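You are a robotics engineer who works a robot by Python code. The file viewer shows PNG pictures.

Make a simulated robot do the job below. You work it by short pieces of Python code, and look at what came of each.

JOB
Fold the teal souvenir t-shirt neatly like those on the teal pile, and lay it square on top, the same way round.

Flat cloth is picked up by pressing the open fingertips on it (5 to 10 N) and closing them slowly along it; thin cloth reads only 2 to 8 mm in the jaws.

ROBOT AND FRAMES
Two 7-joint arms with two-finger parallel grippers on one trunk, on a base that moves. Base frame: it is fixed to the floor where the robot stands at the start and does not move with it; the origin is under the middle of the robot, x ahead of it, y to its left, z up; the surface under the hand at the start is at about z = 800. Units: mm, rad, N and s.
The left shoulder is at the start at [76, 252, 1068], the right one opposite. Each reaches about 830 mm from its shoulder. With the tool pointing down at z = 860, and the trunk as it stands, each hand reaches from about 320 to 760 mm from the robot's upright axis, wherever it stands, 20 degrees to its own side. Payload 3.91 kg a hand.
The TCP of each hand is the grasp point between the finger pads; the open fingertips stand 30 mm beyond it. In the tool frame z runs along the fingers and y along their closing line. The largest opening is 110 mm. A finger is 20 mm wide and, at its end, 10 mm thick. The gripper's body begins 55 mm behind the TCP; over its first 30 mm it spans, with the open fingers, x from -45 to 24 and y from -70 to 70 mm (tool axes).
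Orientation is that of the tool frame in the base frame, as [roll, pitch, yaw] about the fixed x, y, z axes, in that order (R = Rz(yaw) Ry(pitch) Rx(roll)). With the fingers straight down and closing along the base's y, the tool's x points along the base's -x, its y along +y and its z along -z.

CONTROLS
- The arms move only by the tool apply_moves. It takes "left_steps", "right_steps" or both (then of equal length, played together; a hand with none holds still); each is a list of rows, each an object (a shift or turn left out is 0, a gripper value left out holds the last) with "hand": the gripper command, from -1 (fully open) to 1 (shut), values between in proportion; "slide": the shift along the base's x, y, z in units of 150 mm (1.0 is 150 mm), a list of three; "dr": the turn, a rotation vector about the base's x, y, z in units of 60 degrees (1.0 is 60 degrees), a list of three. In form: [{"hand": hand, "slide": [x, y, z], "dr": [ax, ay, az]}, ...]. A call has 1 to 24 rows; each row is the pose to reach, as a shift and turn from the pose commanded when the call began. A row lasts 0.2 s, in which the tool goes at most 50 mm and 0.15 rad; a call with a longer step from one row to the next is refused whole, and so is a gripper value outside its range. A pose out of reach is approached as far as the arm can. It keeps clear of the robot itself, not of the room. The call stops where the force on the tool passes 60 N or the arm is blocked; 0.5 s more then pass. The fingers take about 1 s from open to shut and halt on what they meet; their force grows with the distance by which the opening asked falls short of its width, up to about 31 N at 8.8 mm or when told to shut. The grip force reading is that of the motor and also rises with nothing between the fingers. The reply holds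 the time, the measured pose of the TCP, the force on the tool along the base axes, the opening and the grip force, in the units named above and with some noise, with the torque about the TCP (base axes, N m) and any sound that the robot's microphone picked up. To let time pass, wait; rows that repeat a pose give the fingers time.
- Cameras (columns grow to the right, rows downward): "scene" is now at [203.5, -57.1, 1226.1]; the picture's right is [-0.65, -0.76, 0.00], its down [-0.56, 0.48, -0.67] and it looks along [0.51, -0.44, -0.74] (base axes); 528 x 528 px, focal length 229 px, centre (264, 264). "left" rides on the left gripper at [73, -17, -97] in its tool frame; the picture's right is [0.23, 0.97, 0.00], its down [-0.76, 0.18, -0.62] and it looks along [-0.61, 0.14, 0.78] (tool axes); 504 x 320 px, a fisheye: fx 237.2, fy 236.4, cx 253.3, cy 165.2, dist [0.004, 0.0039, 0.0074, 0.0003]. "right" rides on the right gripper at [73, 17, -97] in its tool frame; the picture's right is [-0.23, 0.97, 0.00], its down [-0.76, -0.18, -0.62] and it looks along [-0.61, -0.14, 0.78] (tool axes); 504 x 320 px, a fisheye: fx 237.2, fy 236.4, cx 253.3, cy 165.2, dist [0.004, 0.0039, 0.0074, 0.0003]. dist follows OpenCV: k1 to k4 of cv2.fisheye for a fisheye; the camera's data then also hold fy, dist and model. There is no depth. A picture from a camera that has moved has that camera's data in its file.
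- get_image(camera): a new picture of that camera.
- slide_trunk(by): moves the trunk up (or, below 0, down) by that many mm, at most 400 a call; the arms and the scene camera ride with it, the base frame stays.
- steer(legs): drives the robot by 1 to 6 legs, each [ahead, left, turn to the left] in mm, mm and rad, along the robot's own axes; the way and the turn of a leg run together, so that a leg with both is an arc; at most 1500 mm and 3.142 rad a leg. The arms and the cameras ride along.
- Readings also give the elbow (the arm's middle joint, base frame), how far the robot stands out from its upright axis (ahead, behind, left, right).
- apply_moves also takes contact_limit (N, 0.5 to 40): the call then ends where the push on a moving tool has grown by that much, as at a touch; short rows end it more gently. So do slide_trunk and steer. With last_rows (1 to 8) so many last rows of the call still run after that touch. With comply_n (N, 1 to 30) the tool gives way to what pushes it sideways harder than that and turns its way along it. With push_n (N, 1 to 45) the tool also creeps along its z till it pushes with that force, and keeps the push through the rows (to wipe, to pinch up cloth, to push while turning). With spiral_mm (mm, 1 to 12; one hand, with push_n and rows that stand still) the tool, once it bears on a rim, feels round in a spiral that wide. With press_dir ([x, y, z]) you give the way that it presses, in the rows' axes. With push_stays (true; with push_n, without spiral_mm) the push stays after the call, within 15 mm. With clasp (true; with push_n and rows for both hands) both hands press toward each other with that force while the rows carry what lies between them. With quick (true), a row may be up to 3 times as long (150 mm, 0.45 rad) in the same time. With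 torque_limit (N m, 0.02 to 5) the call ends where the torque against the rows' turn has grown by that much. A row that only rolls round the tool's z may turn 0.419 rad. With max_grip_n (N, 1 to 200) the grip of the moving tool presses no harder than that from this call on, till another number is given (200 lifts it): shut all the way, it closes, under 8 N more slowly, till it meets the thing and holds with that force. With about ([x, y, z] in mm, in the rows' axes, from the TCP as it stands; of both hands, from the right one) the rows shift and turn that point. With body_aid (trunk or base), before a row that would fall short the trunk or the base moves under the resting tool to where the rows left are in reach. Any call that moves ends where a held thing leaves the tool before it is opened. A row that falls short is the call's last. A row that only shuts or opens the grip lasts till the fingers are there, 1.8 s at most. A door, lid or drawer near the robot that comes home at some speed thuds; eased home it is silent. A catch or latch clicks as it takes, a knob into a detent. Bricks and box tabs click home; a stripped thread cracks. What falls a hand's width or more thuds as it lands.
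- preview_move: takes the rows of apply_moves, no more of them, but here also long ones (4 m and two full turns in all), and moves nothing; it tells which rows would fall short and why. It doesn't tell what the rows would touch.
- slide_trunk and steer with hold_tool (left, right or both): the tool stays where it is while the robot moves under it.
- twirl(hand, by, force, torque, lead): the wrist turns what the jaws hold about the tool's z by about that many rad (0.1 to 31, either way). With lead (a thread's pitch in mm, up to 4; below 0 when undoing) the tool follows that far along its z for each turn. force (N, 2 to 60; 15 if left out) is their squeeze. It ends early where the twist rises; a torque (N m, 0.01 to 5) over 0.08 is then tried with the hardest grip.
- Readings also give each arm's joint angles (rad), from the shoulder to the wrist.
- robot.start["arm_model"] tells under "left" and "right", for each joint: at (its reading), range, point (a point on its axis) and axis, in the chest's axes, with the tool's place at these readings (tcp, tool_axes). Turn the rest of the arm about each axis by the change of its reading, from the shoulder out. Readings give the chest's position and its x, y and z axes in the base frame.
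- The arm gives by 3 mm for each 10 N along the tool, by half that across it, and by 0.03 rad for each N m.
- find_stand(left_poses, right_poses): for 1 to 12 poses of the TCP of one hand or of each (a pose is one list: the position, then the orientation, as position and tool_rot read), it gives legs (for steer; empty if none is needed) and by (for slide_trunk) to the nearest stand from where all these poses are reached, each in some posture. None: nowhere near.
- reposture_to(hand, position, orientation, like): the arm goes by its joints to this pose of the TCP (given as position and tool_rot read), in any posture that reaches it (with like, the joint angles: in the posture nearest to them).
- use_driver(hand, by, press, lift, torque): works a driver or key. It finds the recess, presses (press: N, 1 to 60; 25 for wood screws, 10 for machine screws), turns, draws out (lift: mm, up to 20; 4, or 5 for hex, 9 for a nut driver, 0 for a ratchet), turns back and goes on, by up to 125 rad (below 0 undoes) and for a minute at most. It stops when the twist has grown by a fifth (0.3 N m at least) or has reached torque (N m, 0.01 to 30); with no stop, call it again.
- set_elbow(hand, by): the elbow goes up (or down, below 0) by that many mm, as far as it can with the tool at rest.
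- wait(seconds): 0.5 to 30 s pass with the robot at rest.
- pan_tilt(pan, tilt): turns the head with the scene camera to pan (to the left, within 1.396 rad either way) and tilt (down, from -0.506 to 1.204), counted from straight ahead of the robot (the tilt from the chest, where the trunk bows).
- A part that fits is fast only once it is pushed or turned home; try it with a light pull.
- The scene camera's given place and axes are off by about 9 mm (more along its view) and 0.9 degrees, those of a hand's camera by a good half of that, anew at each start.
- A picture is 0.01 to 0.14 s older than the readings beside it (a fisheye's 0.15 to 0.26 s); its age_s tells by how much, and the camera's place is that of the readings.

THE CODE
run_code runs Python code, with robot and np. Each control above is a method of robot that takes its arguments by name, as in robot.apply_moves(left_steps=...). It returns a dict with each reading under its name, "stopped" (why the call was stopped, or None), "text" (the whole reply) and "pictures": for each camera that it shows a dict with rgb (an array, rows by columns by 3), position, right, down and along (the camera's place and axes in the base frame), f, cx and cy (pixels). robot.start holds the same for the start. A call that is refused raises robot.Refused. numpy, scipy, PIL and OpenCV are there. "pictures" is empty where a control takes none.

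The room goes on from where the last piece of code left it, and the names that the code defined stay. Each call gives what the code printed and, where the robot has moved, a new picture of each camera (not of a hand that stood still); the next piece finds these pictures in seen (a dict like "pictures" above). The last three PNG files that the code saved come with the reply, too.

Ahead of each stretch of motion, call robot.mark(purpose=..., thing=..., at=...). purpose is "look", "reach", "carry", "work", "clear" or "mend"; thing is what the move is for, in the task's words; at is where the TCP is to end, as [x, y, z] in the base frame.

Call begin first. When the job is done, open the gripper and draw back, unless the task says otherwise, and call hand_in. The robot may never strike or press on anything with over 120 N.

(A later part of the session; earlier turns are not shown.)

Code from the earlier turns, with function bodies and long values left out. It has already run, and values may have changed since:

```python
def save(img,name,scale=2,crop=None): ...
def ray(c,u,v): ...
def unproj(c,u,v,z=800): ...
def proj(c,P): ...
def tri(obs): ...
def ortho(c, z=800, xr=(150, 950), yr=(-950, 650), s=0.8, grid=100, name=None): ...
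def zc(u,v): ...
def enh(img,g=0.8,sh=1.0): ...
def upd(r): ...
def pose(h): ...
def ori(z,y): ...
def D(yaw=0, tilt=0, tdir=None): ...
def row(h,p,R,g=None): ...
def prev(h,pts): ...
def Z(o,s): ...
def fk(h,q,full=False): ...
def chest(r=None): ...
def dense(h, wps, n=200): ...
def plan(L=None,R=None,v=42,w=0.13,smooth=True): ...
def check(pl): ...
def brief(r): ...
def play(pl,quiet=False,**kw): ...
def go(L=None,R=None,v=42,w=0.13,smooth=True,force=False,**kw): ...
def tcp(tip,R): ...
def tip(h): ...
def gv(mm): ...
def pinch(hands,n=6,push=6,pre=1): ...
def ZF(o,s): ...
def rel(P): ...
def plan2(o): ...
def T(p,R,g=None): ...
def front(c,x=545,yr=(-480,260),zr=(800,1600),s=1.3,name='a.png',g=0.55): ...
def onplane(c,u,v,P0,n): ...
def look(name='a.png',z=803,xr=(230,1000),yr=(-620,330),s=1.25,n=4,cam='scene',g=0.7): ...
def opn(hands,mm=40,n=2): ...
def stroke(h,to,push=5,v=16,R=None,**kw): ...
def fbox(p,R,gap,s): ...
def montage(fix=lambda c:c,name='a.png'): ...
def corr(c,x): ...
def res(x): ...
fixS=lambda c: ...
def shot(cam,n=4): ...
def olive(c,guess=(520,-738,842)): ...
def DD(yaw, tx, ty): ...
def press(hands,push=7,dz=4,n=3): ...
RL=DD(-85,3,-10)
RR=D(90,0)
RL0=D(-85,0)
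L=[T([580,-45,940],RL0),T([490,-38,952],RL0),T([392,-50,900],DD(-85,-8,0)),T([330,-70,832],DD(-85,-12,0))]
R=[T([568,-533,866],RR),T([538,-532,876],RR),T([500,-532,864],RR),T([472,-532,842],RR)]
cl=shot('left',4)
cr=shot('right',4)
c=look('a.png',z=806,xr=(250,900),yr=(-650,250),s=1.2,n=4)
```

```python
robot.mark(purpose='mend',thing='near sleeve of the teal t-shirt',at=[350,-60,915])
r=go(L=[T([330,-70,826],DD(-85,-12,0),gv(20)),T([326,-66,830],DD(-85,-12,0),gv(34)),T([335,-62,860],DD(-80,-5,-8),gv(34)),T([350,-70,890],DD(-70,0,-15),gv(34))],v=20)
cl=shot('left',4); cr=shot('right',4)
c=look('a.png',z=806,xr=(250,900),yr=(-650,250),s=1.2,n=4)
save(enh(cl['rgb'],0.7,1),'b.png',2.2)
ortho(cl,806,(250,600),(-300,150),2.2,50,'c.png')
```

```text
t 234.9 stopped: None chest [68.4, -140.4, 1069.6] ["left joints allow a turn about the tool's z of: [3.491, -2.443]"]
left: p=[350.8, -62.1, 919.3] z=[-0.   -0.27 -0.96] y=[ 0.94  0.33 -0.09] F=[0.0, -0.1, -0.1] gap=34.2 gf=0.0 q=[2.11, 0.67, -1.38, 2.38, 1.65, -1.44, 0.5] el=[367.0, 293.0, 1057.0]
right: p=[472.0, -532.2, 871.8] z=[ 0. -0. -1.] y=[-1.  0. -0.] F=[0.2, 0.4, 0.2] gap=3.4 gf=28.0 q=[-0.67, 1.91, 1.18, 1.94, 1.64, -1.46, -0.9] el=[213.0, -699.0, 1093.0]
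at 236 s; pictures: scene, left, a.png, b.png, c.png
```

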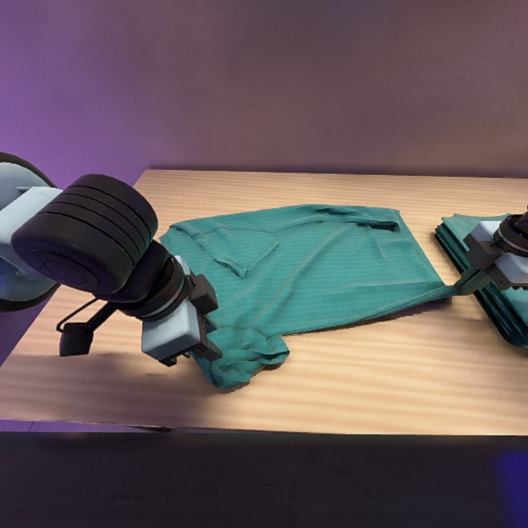

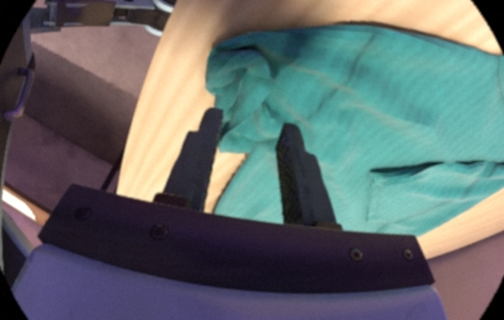

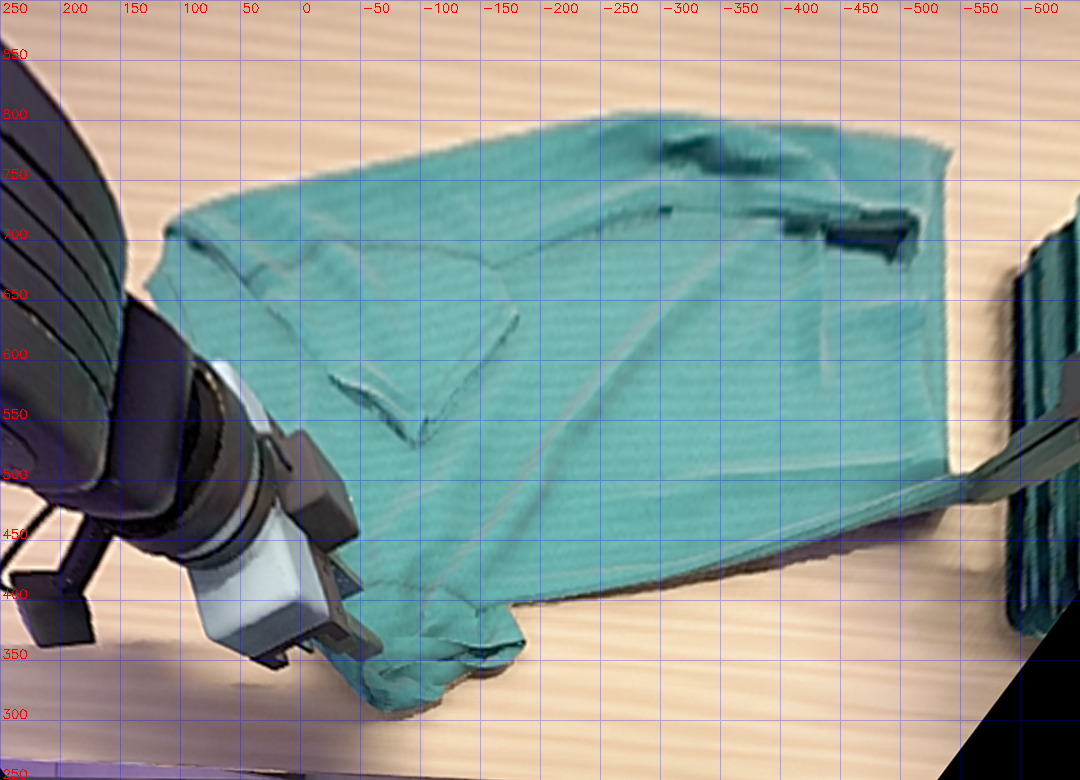

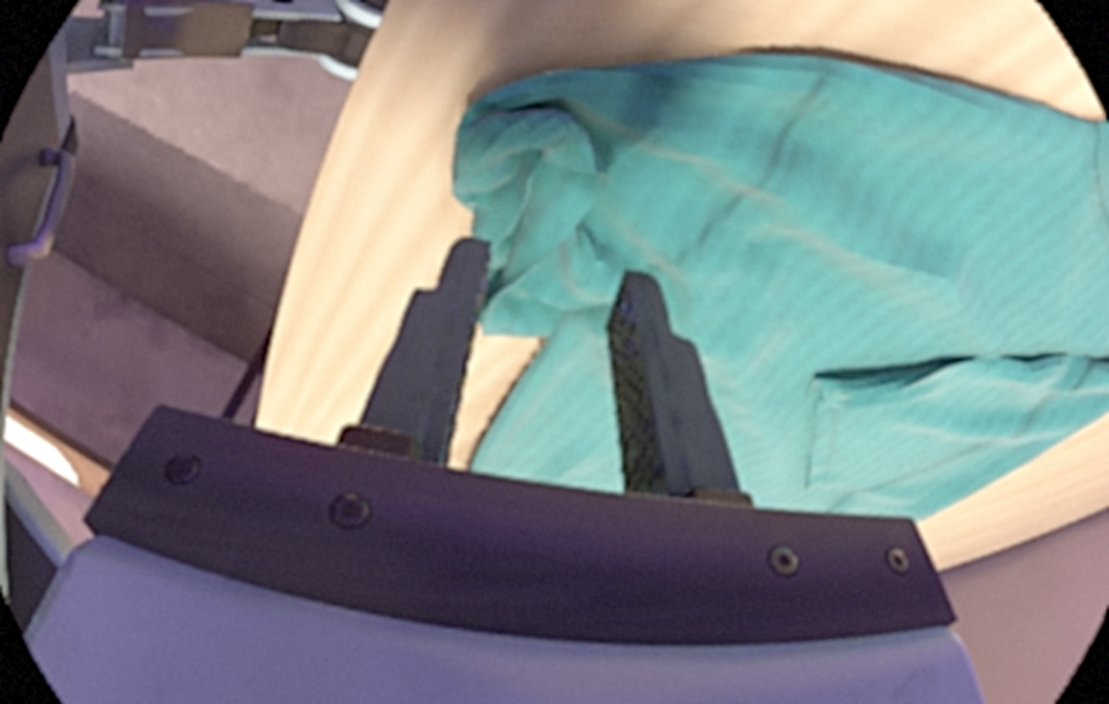

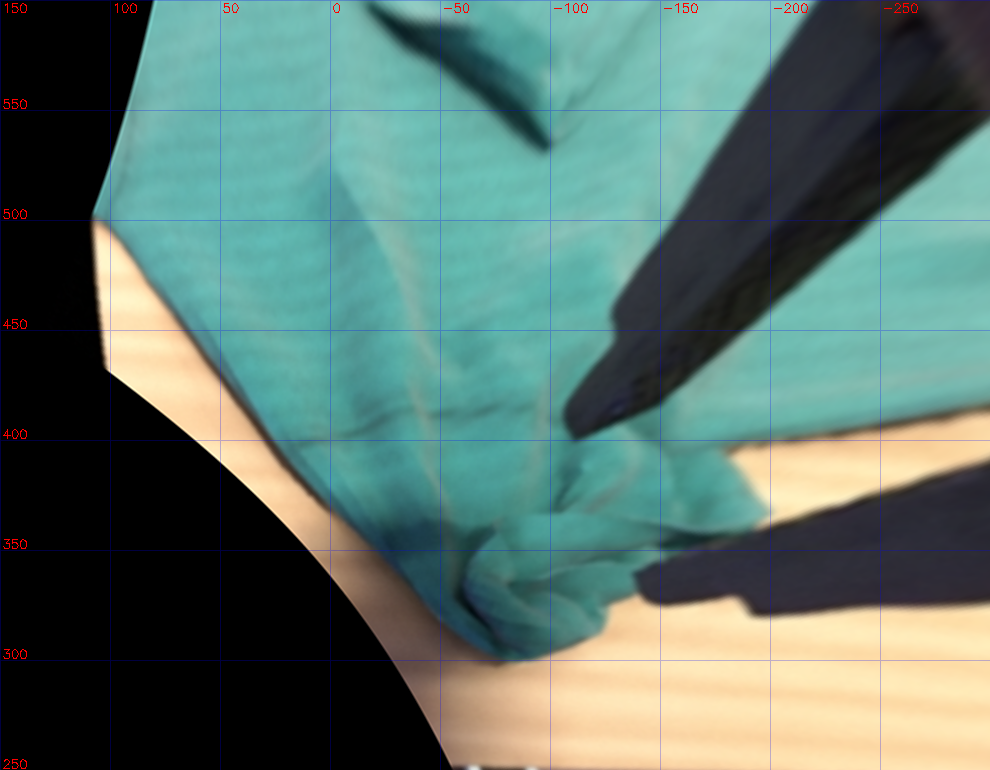

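```python
cl=shot('left',10); c=shot('scene',10)
save(enh(cl['rgb'],0.8,1.5),'a.png',7,(180,15,340,175))
save(enh(c['rgb'],0.6,1.5),'b.png',10,(185,305,305,400))
save(enh(cr['rgb'],0.7,1),'c.png',2.2)
```

```text
at 236 s; pictures: a.png, b.png, c.png
```

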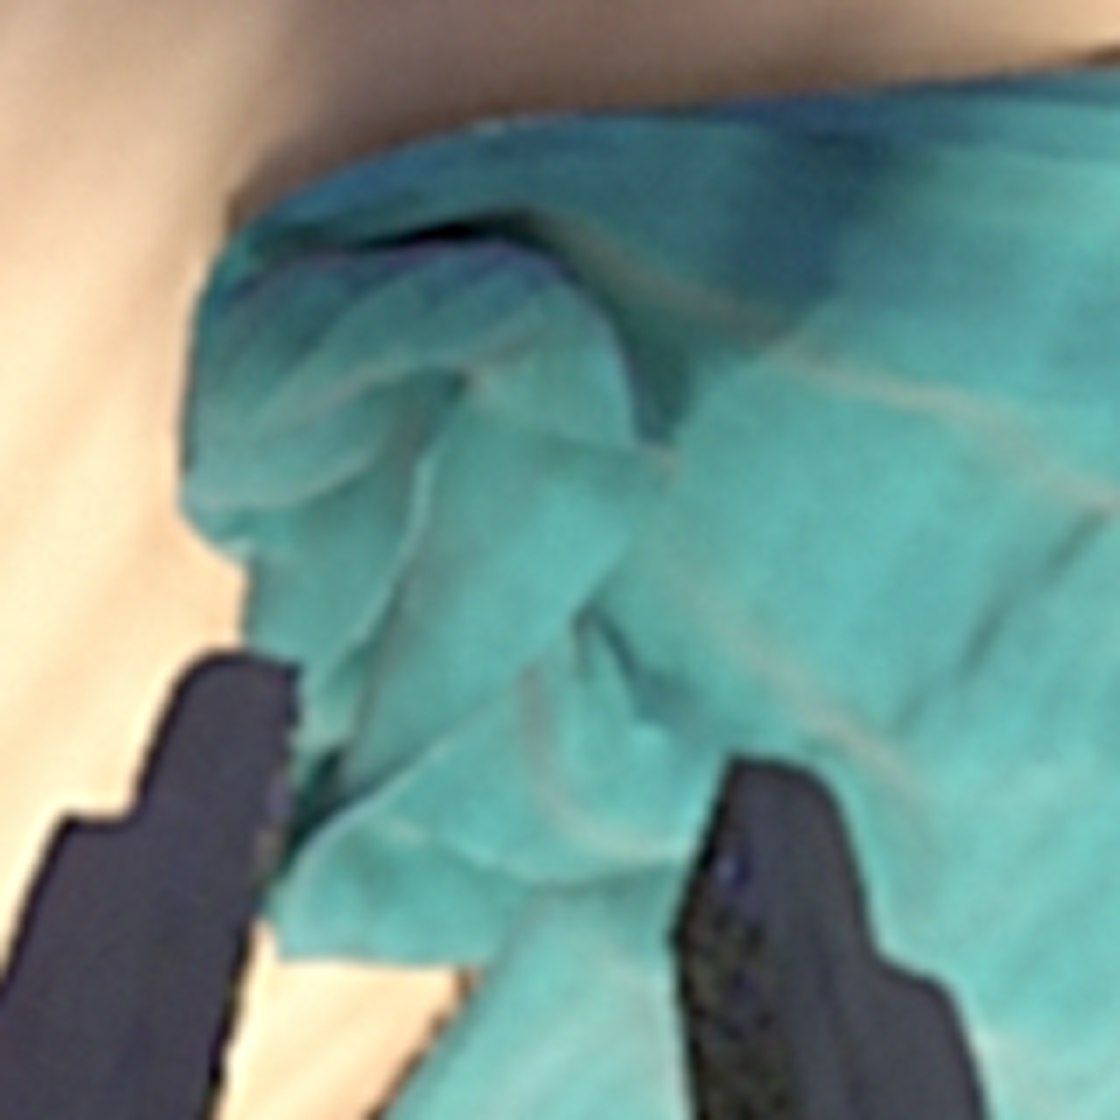

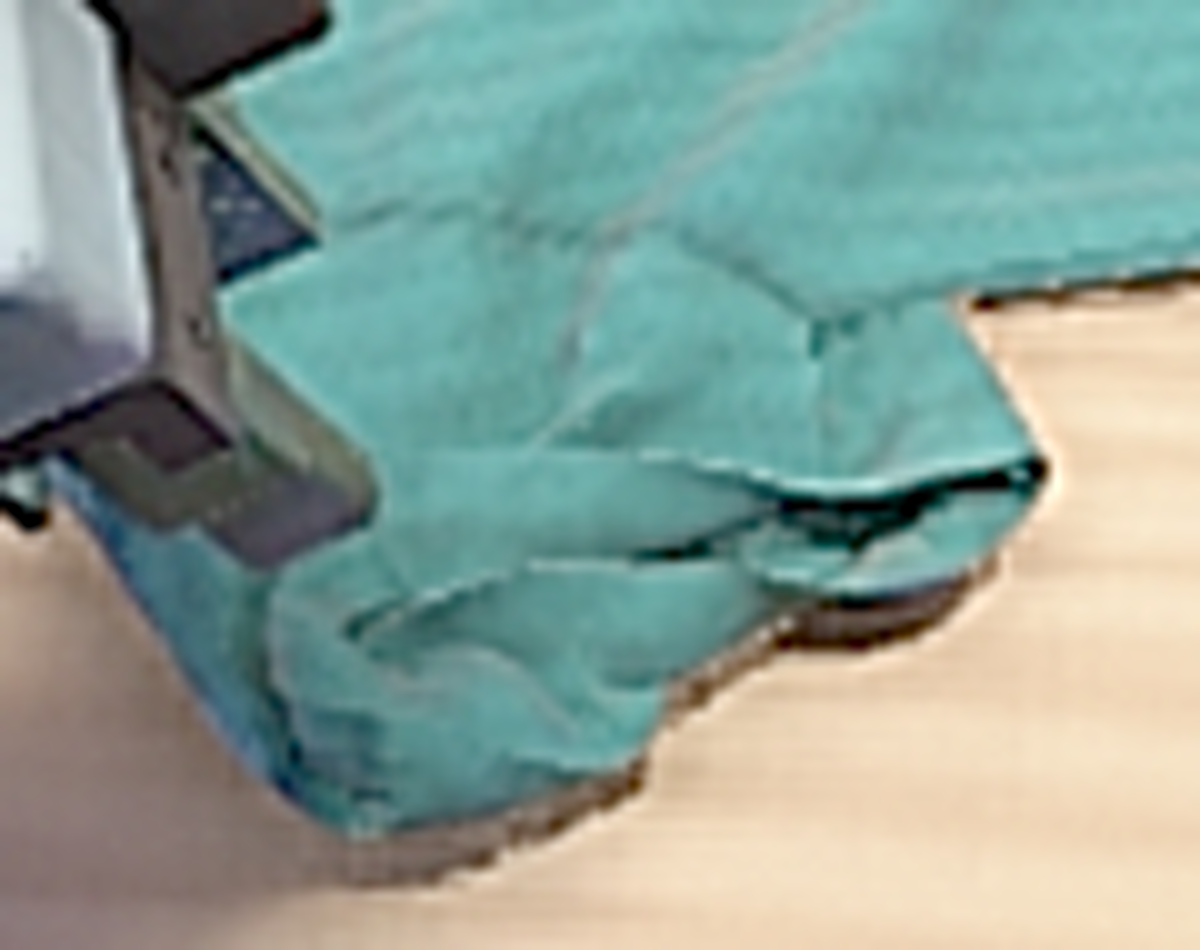

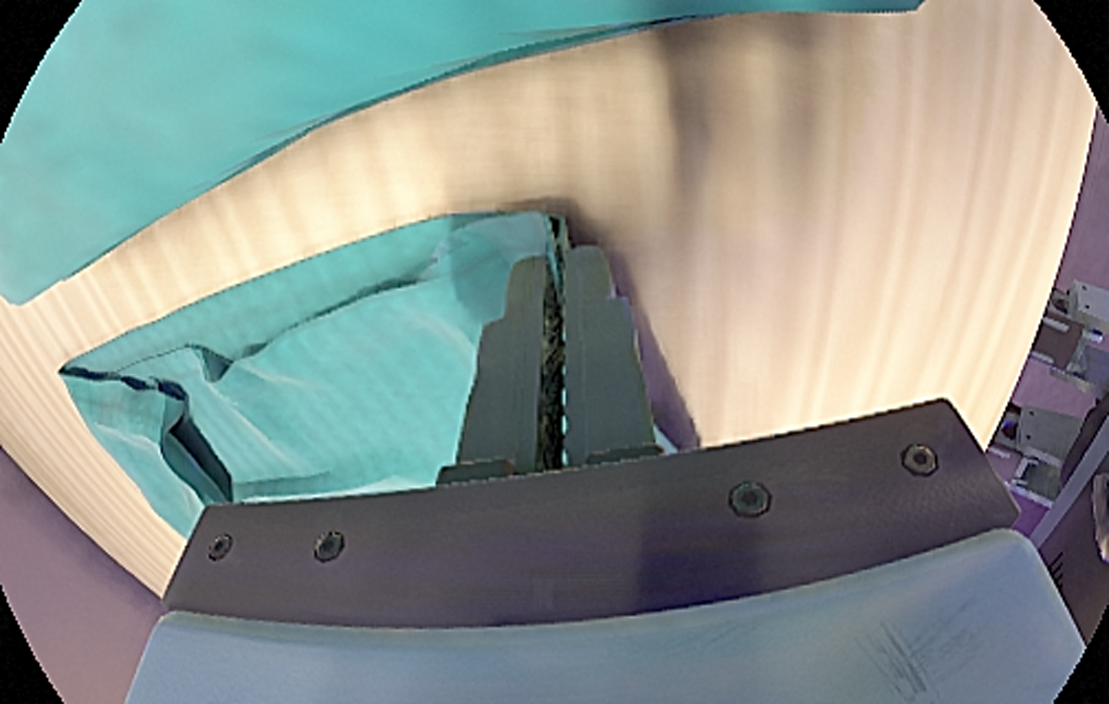

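```python
zl=lambda u,v:(cl,180+u/7,15+v/7); zs=lambda u,v:(c,185+u/10,305+v/10)
for a,b in (((465,378),(350,632)),((280,905),(1042,468)),((520,680),(650,455)),((185,495),(620,760)),((560,270),(272,600)),((668,462),(385,455)),((420,490),(525,568)),((240,240),(345,830)),((350,680),(680,565)),((585,620),(540,445)),((1060,545),(360,215))):
    print(a,b,tri([zl(*a),zs(*b)]))
```

```text
(465, 378) (350, 632) (array([332.7, -70.7, 824.8]), array([0.3, 0.3]))
(280, 905) (1042, 468) (array([ 362.7, -187.5,  806.7]), array([1.4, 1.4]))
(520, 680) (650, 455) (array([ 367. , -117.8,  808.1]), array([0.4, 0.4]))
(185, 495) (620, 760) (array([ 313.8, -114.4,  814.4]), array([1.6, 1.6]))
(560, 270) (272, 600) (array([337.1, -55.8, 819.1]), array([2., 2.]))
(668, 462) (385, 455) (array([362.8, -71.6, 814.8]), array([1.7, 1.7]))
(420, 490) (525, 568) (array([342.1, -96.7, 812.8]), array([3.7, 3.7]))
(240, 240) (345, 830) (array([303.2, -72.3, 821.1]), array([1., 1.]))
(350, 680) (680, 565) (array([ 344.6, -124.1,  819.4]), array([0.5, 0.5]))
(585, 620) (540, 445) (array([366.6, -98.7, 814.3]), array([0.3, 0.3]))
(1060, 545) (360, 215) (array([419.5, -57.9, 791.8]), array([0.5, 0.5]))
at 236 s; pictures: none, as the robot has not moved
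```

```python
robot.mark(purpose='mend',thing='near sleeve cuff of the teal t-shirt',at=[356,-101,841])
RL=D(-88,0)
r=go(L=[T([356,-100,845],RL,gv(36)),T([356,-101,811],RL,gv(36))],v=20)
cl=shot('left',8)
save(enh(cl['rgb'],0.7,1.2),'a.png',6,(170,50,350,200))
```

```text
t 237.0 stopped: None chest [68.3, -140.7, 1069.8] ["left joints allow a turn about the tool's z of: [3.316, -2.793]"]
left: p=[355.7, -100.9, 841.0] z=[-0.  0. -1.] y=[ 1.    0.03 -0.  ] F=[0.1, 0.0, 0.2] gap=34.2 gf=0.1 q=[2.08, 0.37, -1.61, 2.2, 1.49, -1.56, 0.3] el=[407.0, 203.0, 1039.0]
right: p=[472.0, -532.4, 872.3] z=[ 0. -0. -1.] y=[-1.  0. -0.] F=[0.1, -0.2, 0.2] gap=3.4 gf=28.7 q=[-0.66, 1.91, 1.18, 1.94, 1.64, -1.46, -0.9] el=[213.0, -699.0, 1093.0]
at 238 s; pictures: scene, left, a.png
```

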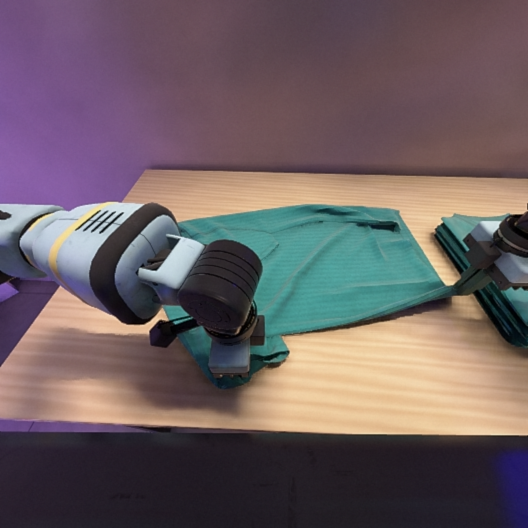

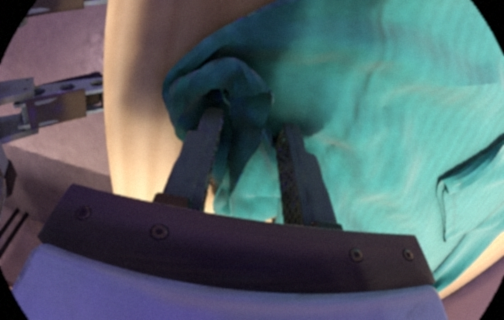

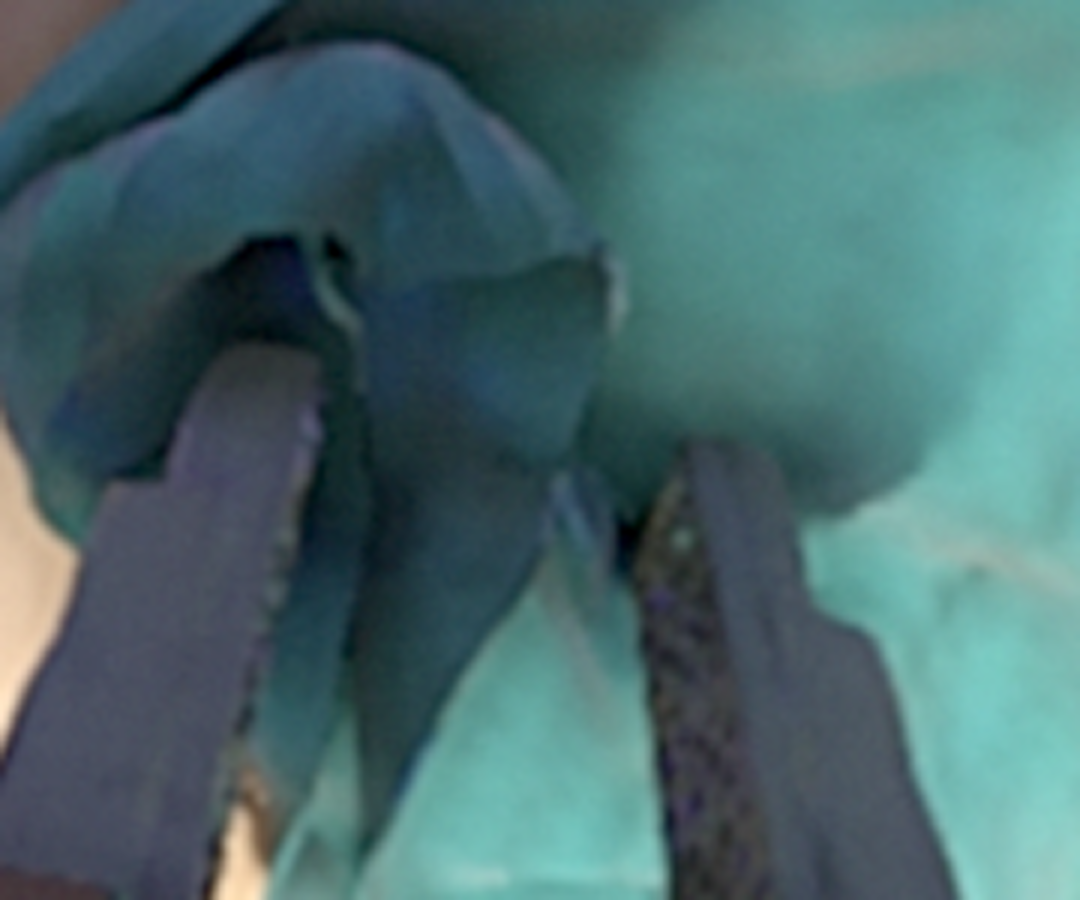

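```python
r=pinch(['left'],n=4,push=None,pre=0)
robot.mark(purpose='work',thing='fold the near side of the teal t-shirt',at=[400,-88,935])
r=go(L=[T([362,-98,850],RL),T([400,-88,905],D(-93,0))],R=[T([478,-531,848],RR),T([492,-530,861],RR)],v=30)
cl=shot('left',6); c=shot('scene',6)
save(enh(cl['rgb'],0.7,1.2),'a.png',2.4)
save(enh(c['rgb'],0.7,1),'c.png',3.4,(100,180,480,420))
```

```text
t 240.5 stopped: None chest [68.3, -140.5, 1069.8] ["left joints allow a turn about the tool's z of: [3.316, -2.793]"]
left: p=[355.9, -100.9, 841.0] z=[-0.  0. -1.] y=[ 1.    0.03 -0.  ] F=[0.0, 0.0, 1.0] gap=2.9 gf=30.8 q=[2.08, 0.37, -1.61, 2.2, 1.49, -1.56, 0.3] el=[407.0, 203.0, 1039.0]
right: p=[472.0, -532.3, 871.7] z=[ 0. -0. -1.] y=[-1.  0. -0.] F=[0.4, 0.1, 0.1] gap=3.4 gf=28.2 q=[-0.67, 1.91, 1.18, 1.94, 1.64, -1.46, -0.9] el=[213.0, -699.0, 1093.0]
t 242.0 stopped: None chest [68.2, -140.6, 1070.4] ["left joints allow a turn about the tool's z of: [2.967, -2.967]", "right joints allow a turn about the tool's z of: [3.84, -1.92]"]
left: p=[400.1, -88.0, 934.8] z=[ 0. -0. -1.] y=[ 1.   -0.05  0.  ] F=[0.2, -0.1, -0.4] gap=2.9 gf=30.5 q=[2.21, 0.42, -1.44, 2.08, 1.71, -1.68, 0.06] el=[402.0, 218.0, 1088.0]
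right: p=[492.0, -529.7, 890.4] z=[-0.  0. -1.] y=[-1.  0.  0.] F=[0.2, 0.2, 0.0] gap=3.4 gf=28.5 q=[-0.68, 1.96, 1.23, 1.86, 1.68, -1.5, -0.93] el=[230.0, -690.0, 1099.0]
at 243 s; pictures: scene, right, left, a.png, c.png
```

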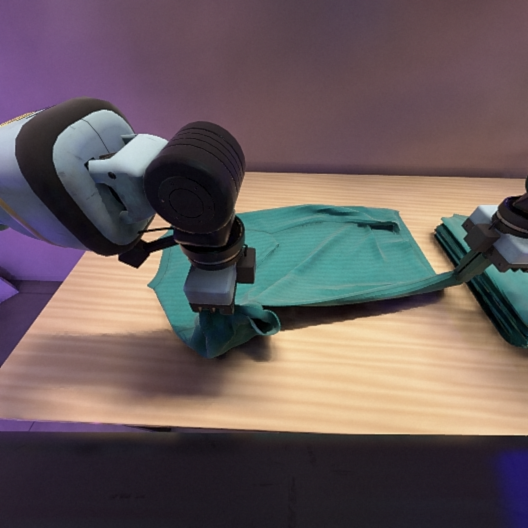

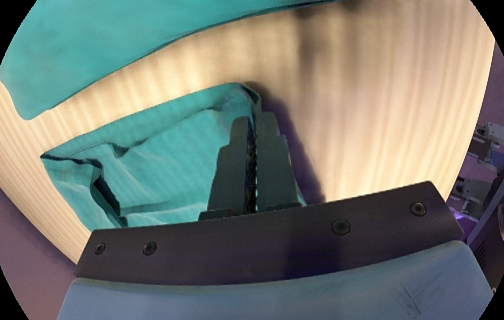

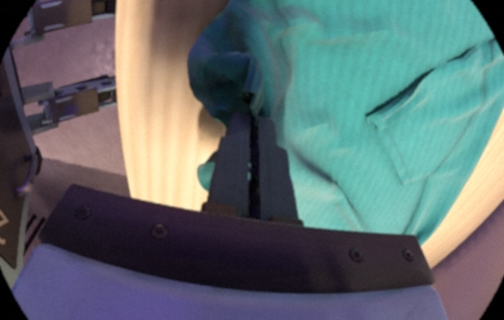

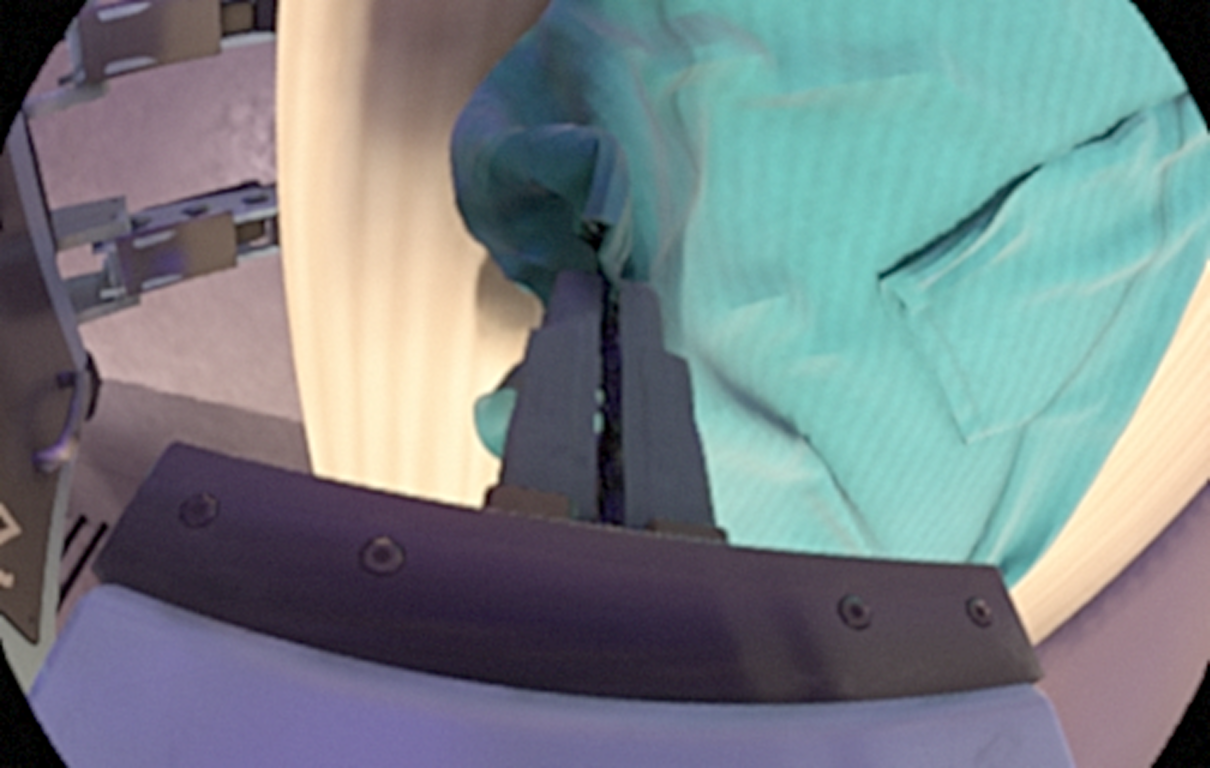

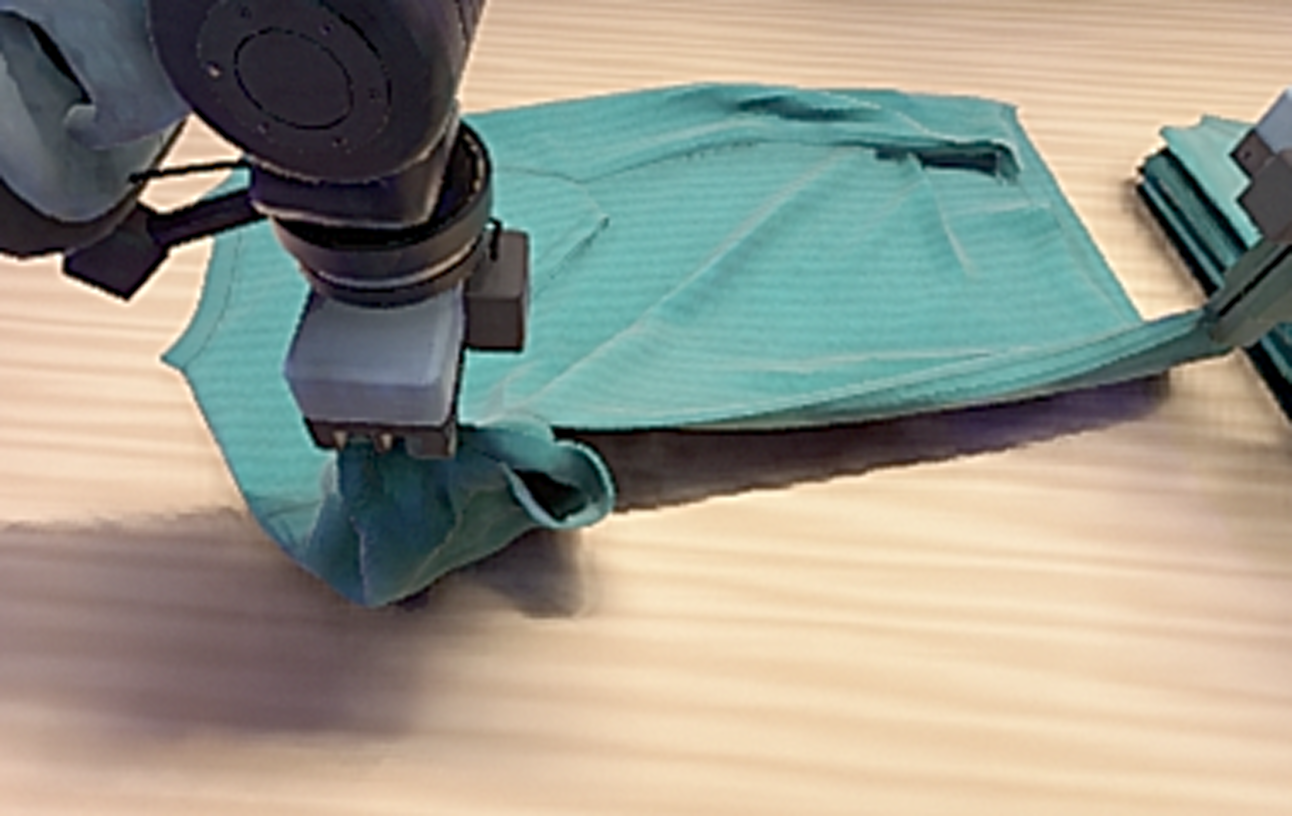

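```python
robot.mark(purpose='work',thing='fold the near side of the teal t-shirt',at=[618,-62,900])
r=go(L=[T([470,-76,948],D(-98,0)),T([550,-68,935],D(-104,0)),T([612,-64,872],D(-110,0))],
     R=[T([522,-528,874],RR),T([555,-526,870],RR),T([585,-524,848],RR)],v=30)
cl=shot('left',6)
c=look('b.png',z=808,xr=(350,900),yr=(-650,250),s=1.3,n=4)
save(enh(cl['rgb'],0.7,1.2),'a.png',2.4)
save(enh(c['rgb'],0.7,1),'c.png',4,(130,170,470,330))
```

```text
t 244.8 stopped: None chest [68.2, -140.6, 1070.5] ["left joints allow a turn about the tool's z of: [1.92, -3.84]", "right joints allow a turn about the tool's z of: [4.014, -1.92]"]
left: p=[611.7, -64.1, 901.5] z=[ 0.  0. -1.] y=[ 0.94 -0.35  0.  ] F=[-0.1, -0.5, 0.1] gap=2.9 gf=31.0 q=[2.15, 0.28, -1.49, 1.25, 1.56, -1.66, -0.95] el=[415.0, 172.0, 1067.0]
right: p=[585.2, -524.4, 878.3] z=[ 0.  0. -1.] y=[-1.  0. -0.] F=[0.2, 0.3, 0.1] gap=3.4 gf=28.8 q=[-0.78, 2.22, 1.25, 1.45, 1.72, -1.45, -1.08] el=[301.0, -643.0, 1101.0]
at 245 s; pictures: scene, right, left, b.png, a.png, c.png
```

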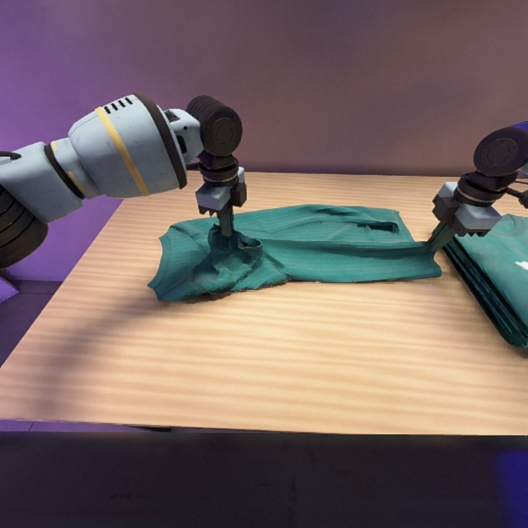

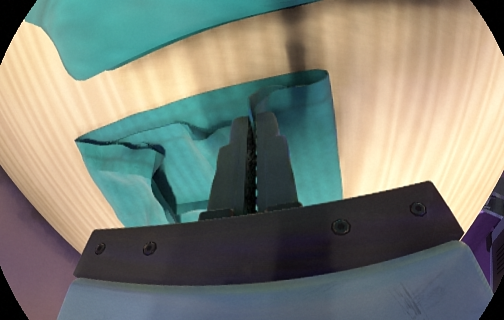

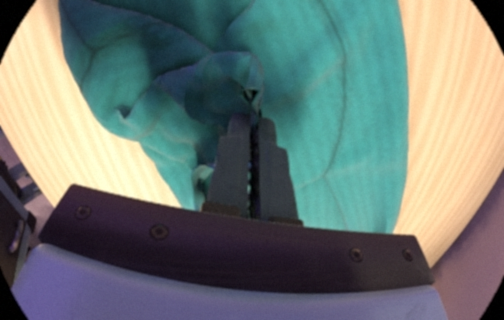

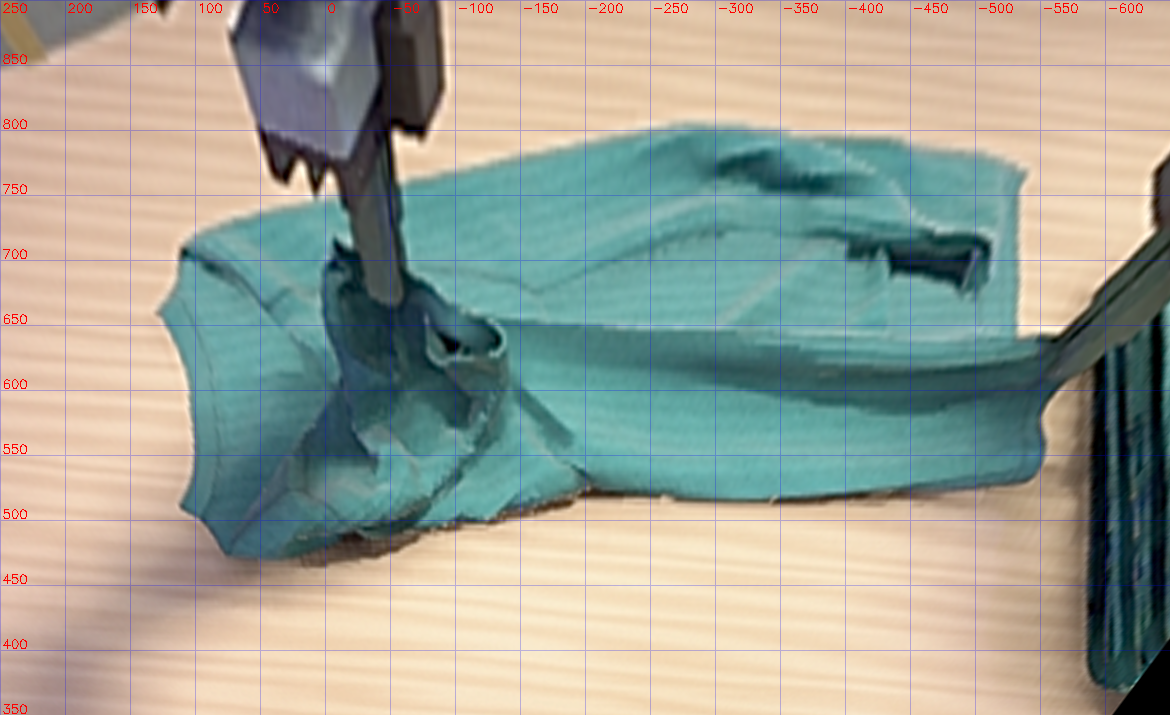

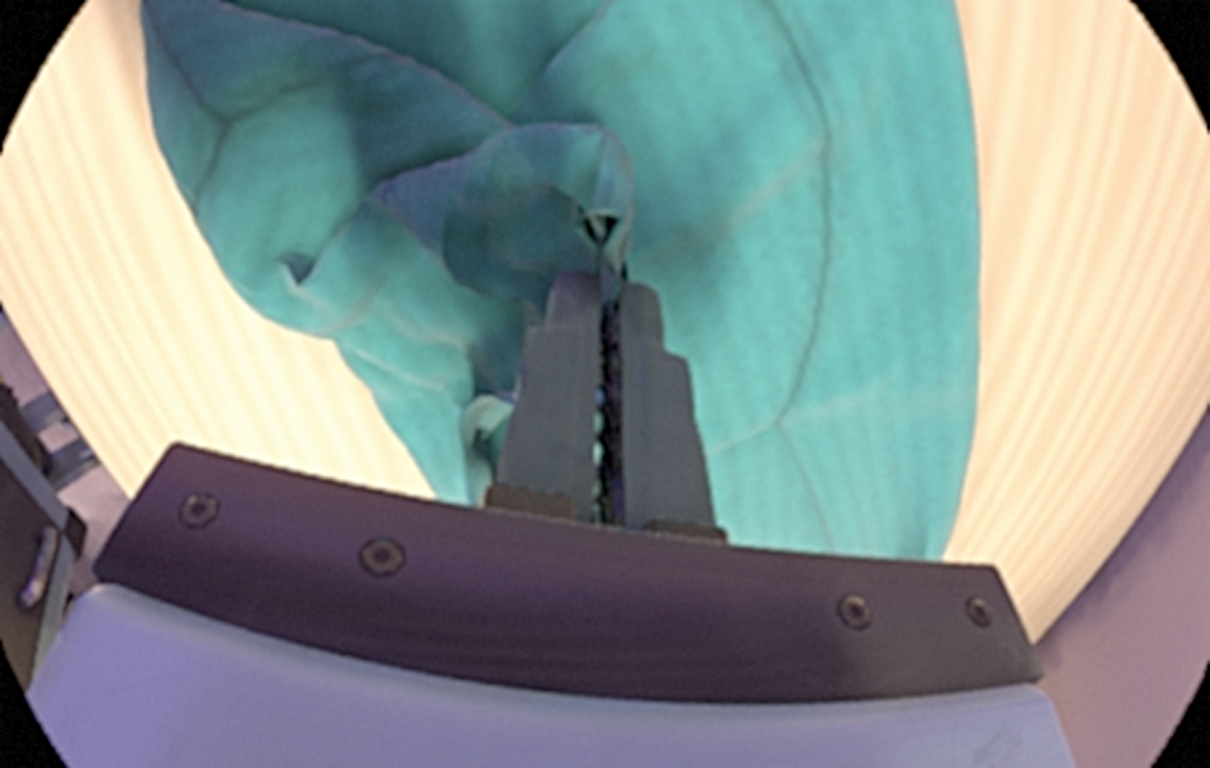

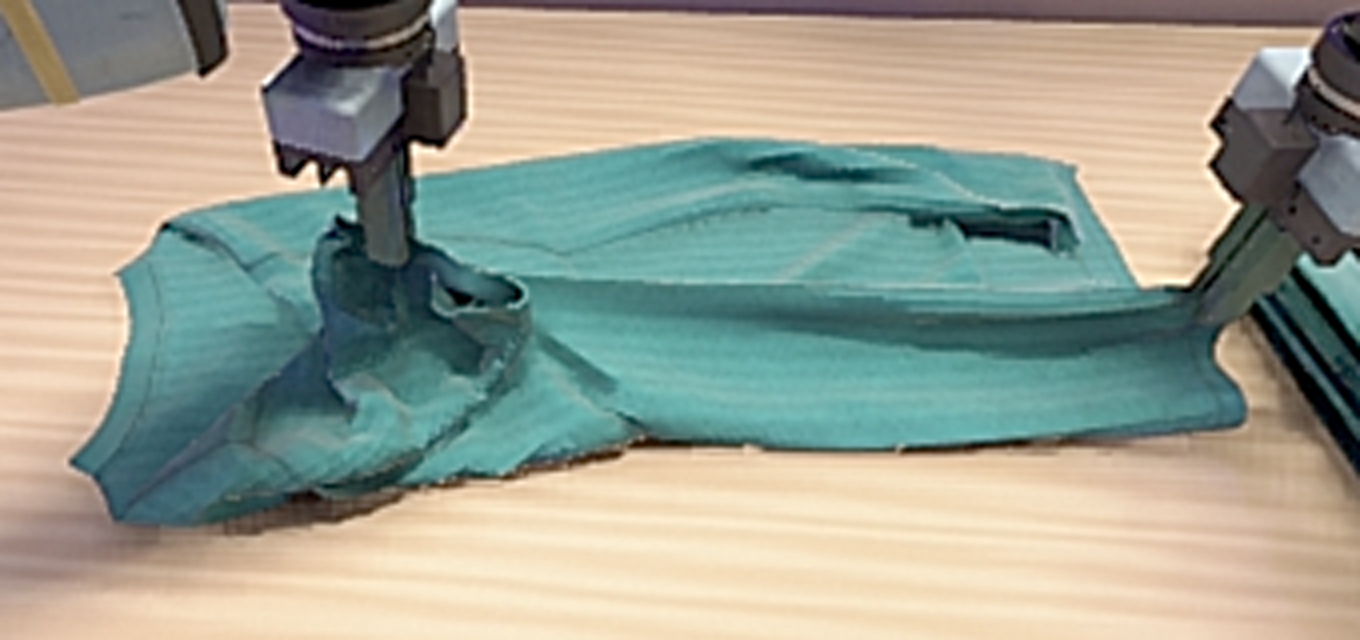

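```python
robot.mark(purpose='work',thing='fold the near side of the teal t-shirt',at=[658,-88,862])
r=go(L=[T([640,-78,850],DD(-112,5,-3)),T([660,-90,832],DD(-114,12,-6))],
     R=[T([594,-523,834],RR),T([599,-522,820],RR)],v=22)
cl=shot('left',6)
c=look('b.png',z=808,xr=(350,900),yr=(-650,250),s=1.3,n=4)
save(enh(cl['rgb'],0.7,1.2),'a.png',2.4)
save(enh(c['rgb'],0.7,1),'c.png',4,(130,170,470,330))
```

```text
t 246.5 stopped: None chest [68.3, -140.5, 1070.4] ["left joints allow a turn about the tool's z of: [1.92, -4.014]", "right joints allow a turn about the tool's z of: [4.189, -1.745]"]
left: p=[653.5, -87.1, 861.4] z=[ 0.2  -0.1  -0.97] y=[ 0.88 -0.41  0.23] F=[-0.5, 0.1, 0.0] gap=2.9 gf=30.9 q=[2.07, 0.27, -1.5, 1.23, 1.38, -1.4, -1.03] el=[415.0, 168.0, 1039.0]
right: p=[598.3, -522.1, 849.3] z=[ 0.  0. -1.] y=[-1.  0. -0.] F=[0.3, 0.0, 0.4] gap=3.4 gf=28.3 q=[-0.83, 2.26, 1.23, 1.39, 1.72, -1.39, -1.1] el=[314.0, -633.0, 1090.0]
at 249 s; pictures: scene, right, left, b.png, a.png, c.png
```

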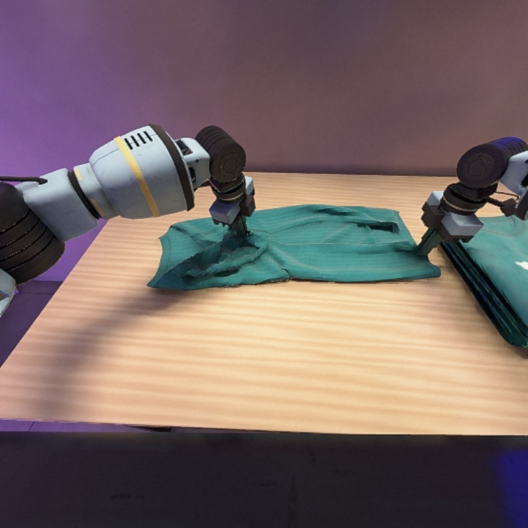

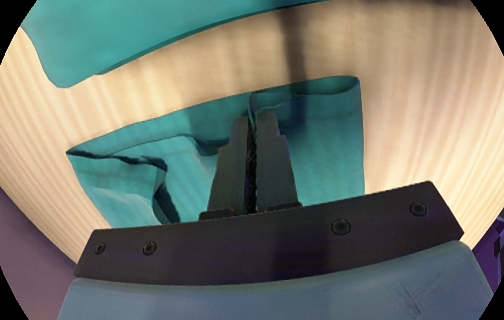

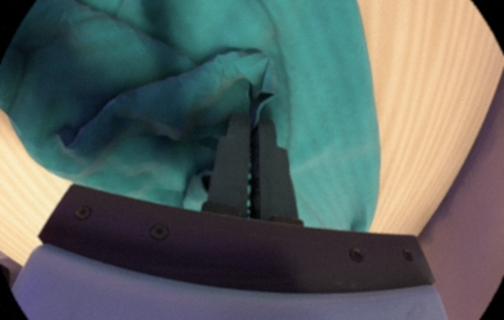

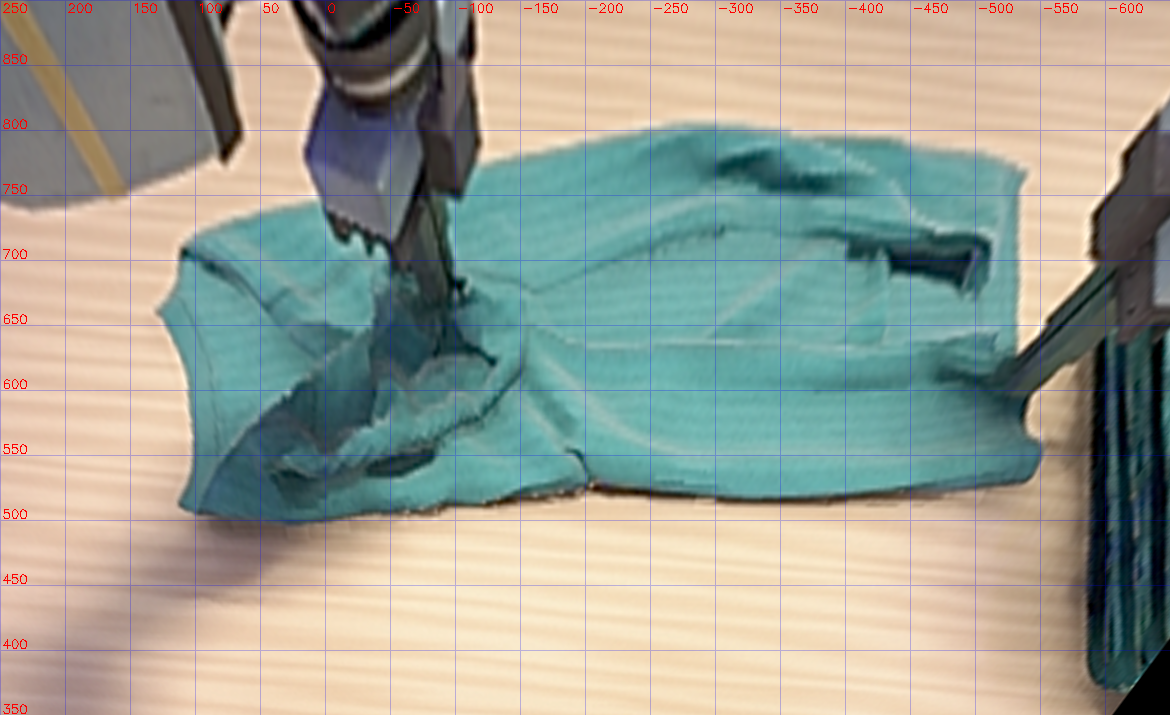

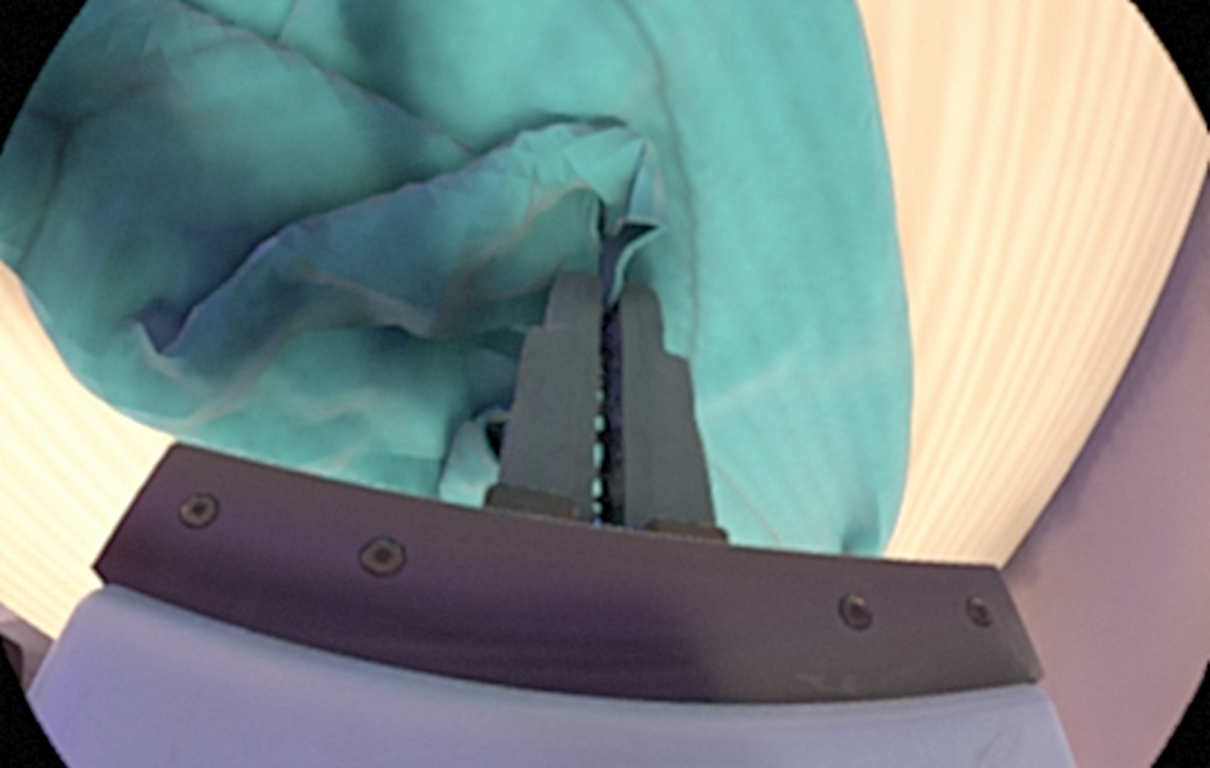

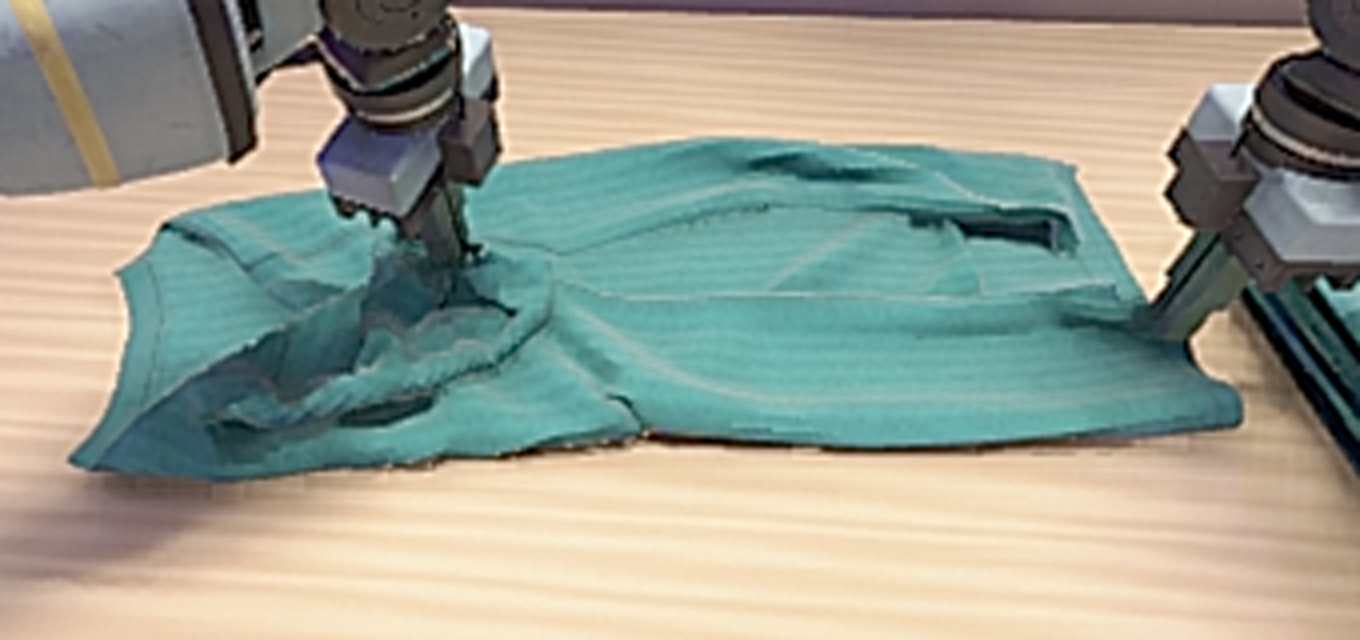

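```python
cl=shot('left',10); c=shot('scene',12)
cle=dict(cl); cle['rgb']=enh(cl['rgb'],0.6,1.5)
ortho(cle,822,(450,780),(-220,130),3,50,'a.png')
save(enh(c['rgb'],0.55,1.5),'b.png',9,(145,210,300,300))
```

```text
at 249 s; pictures: a.png, b.png
```

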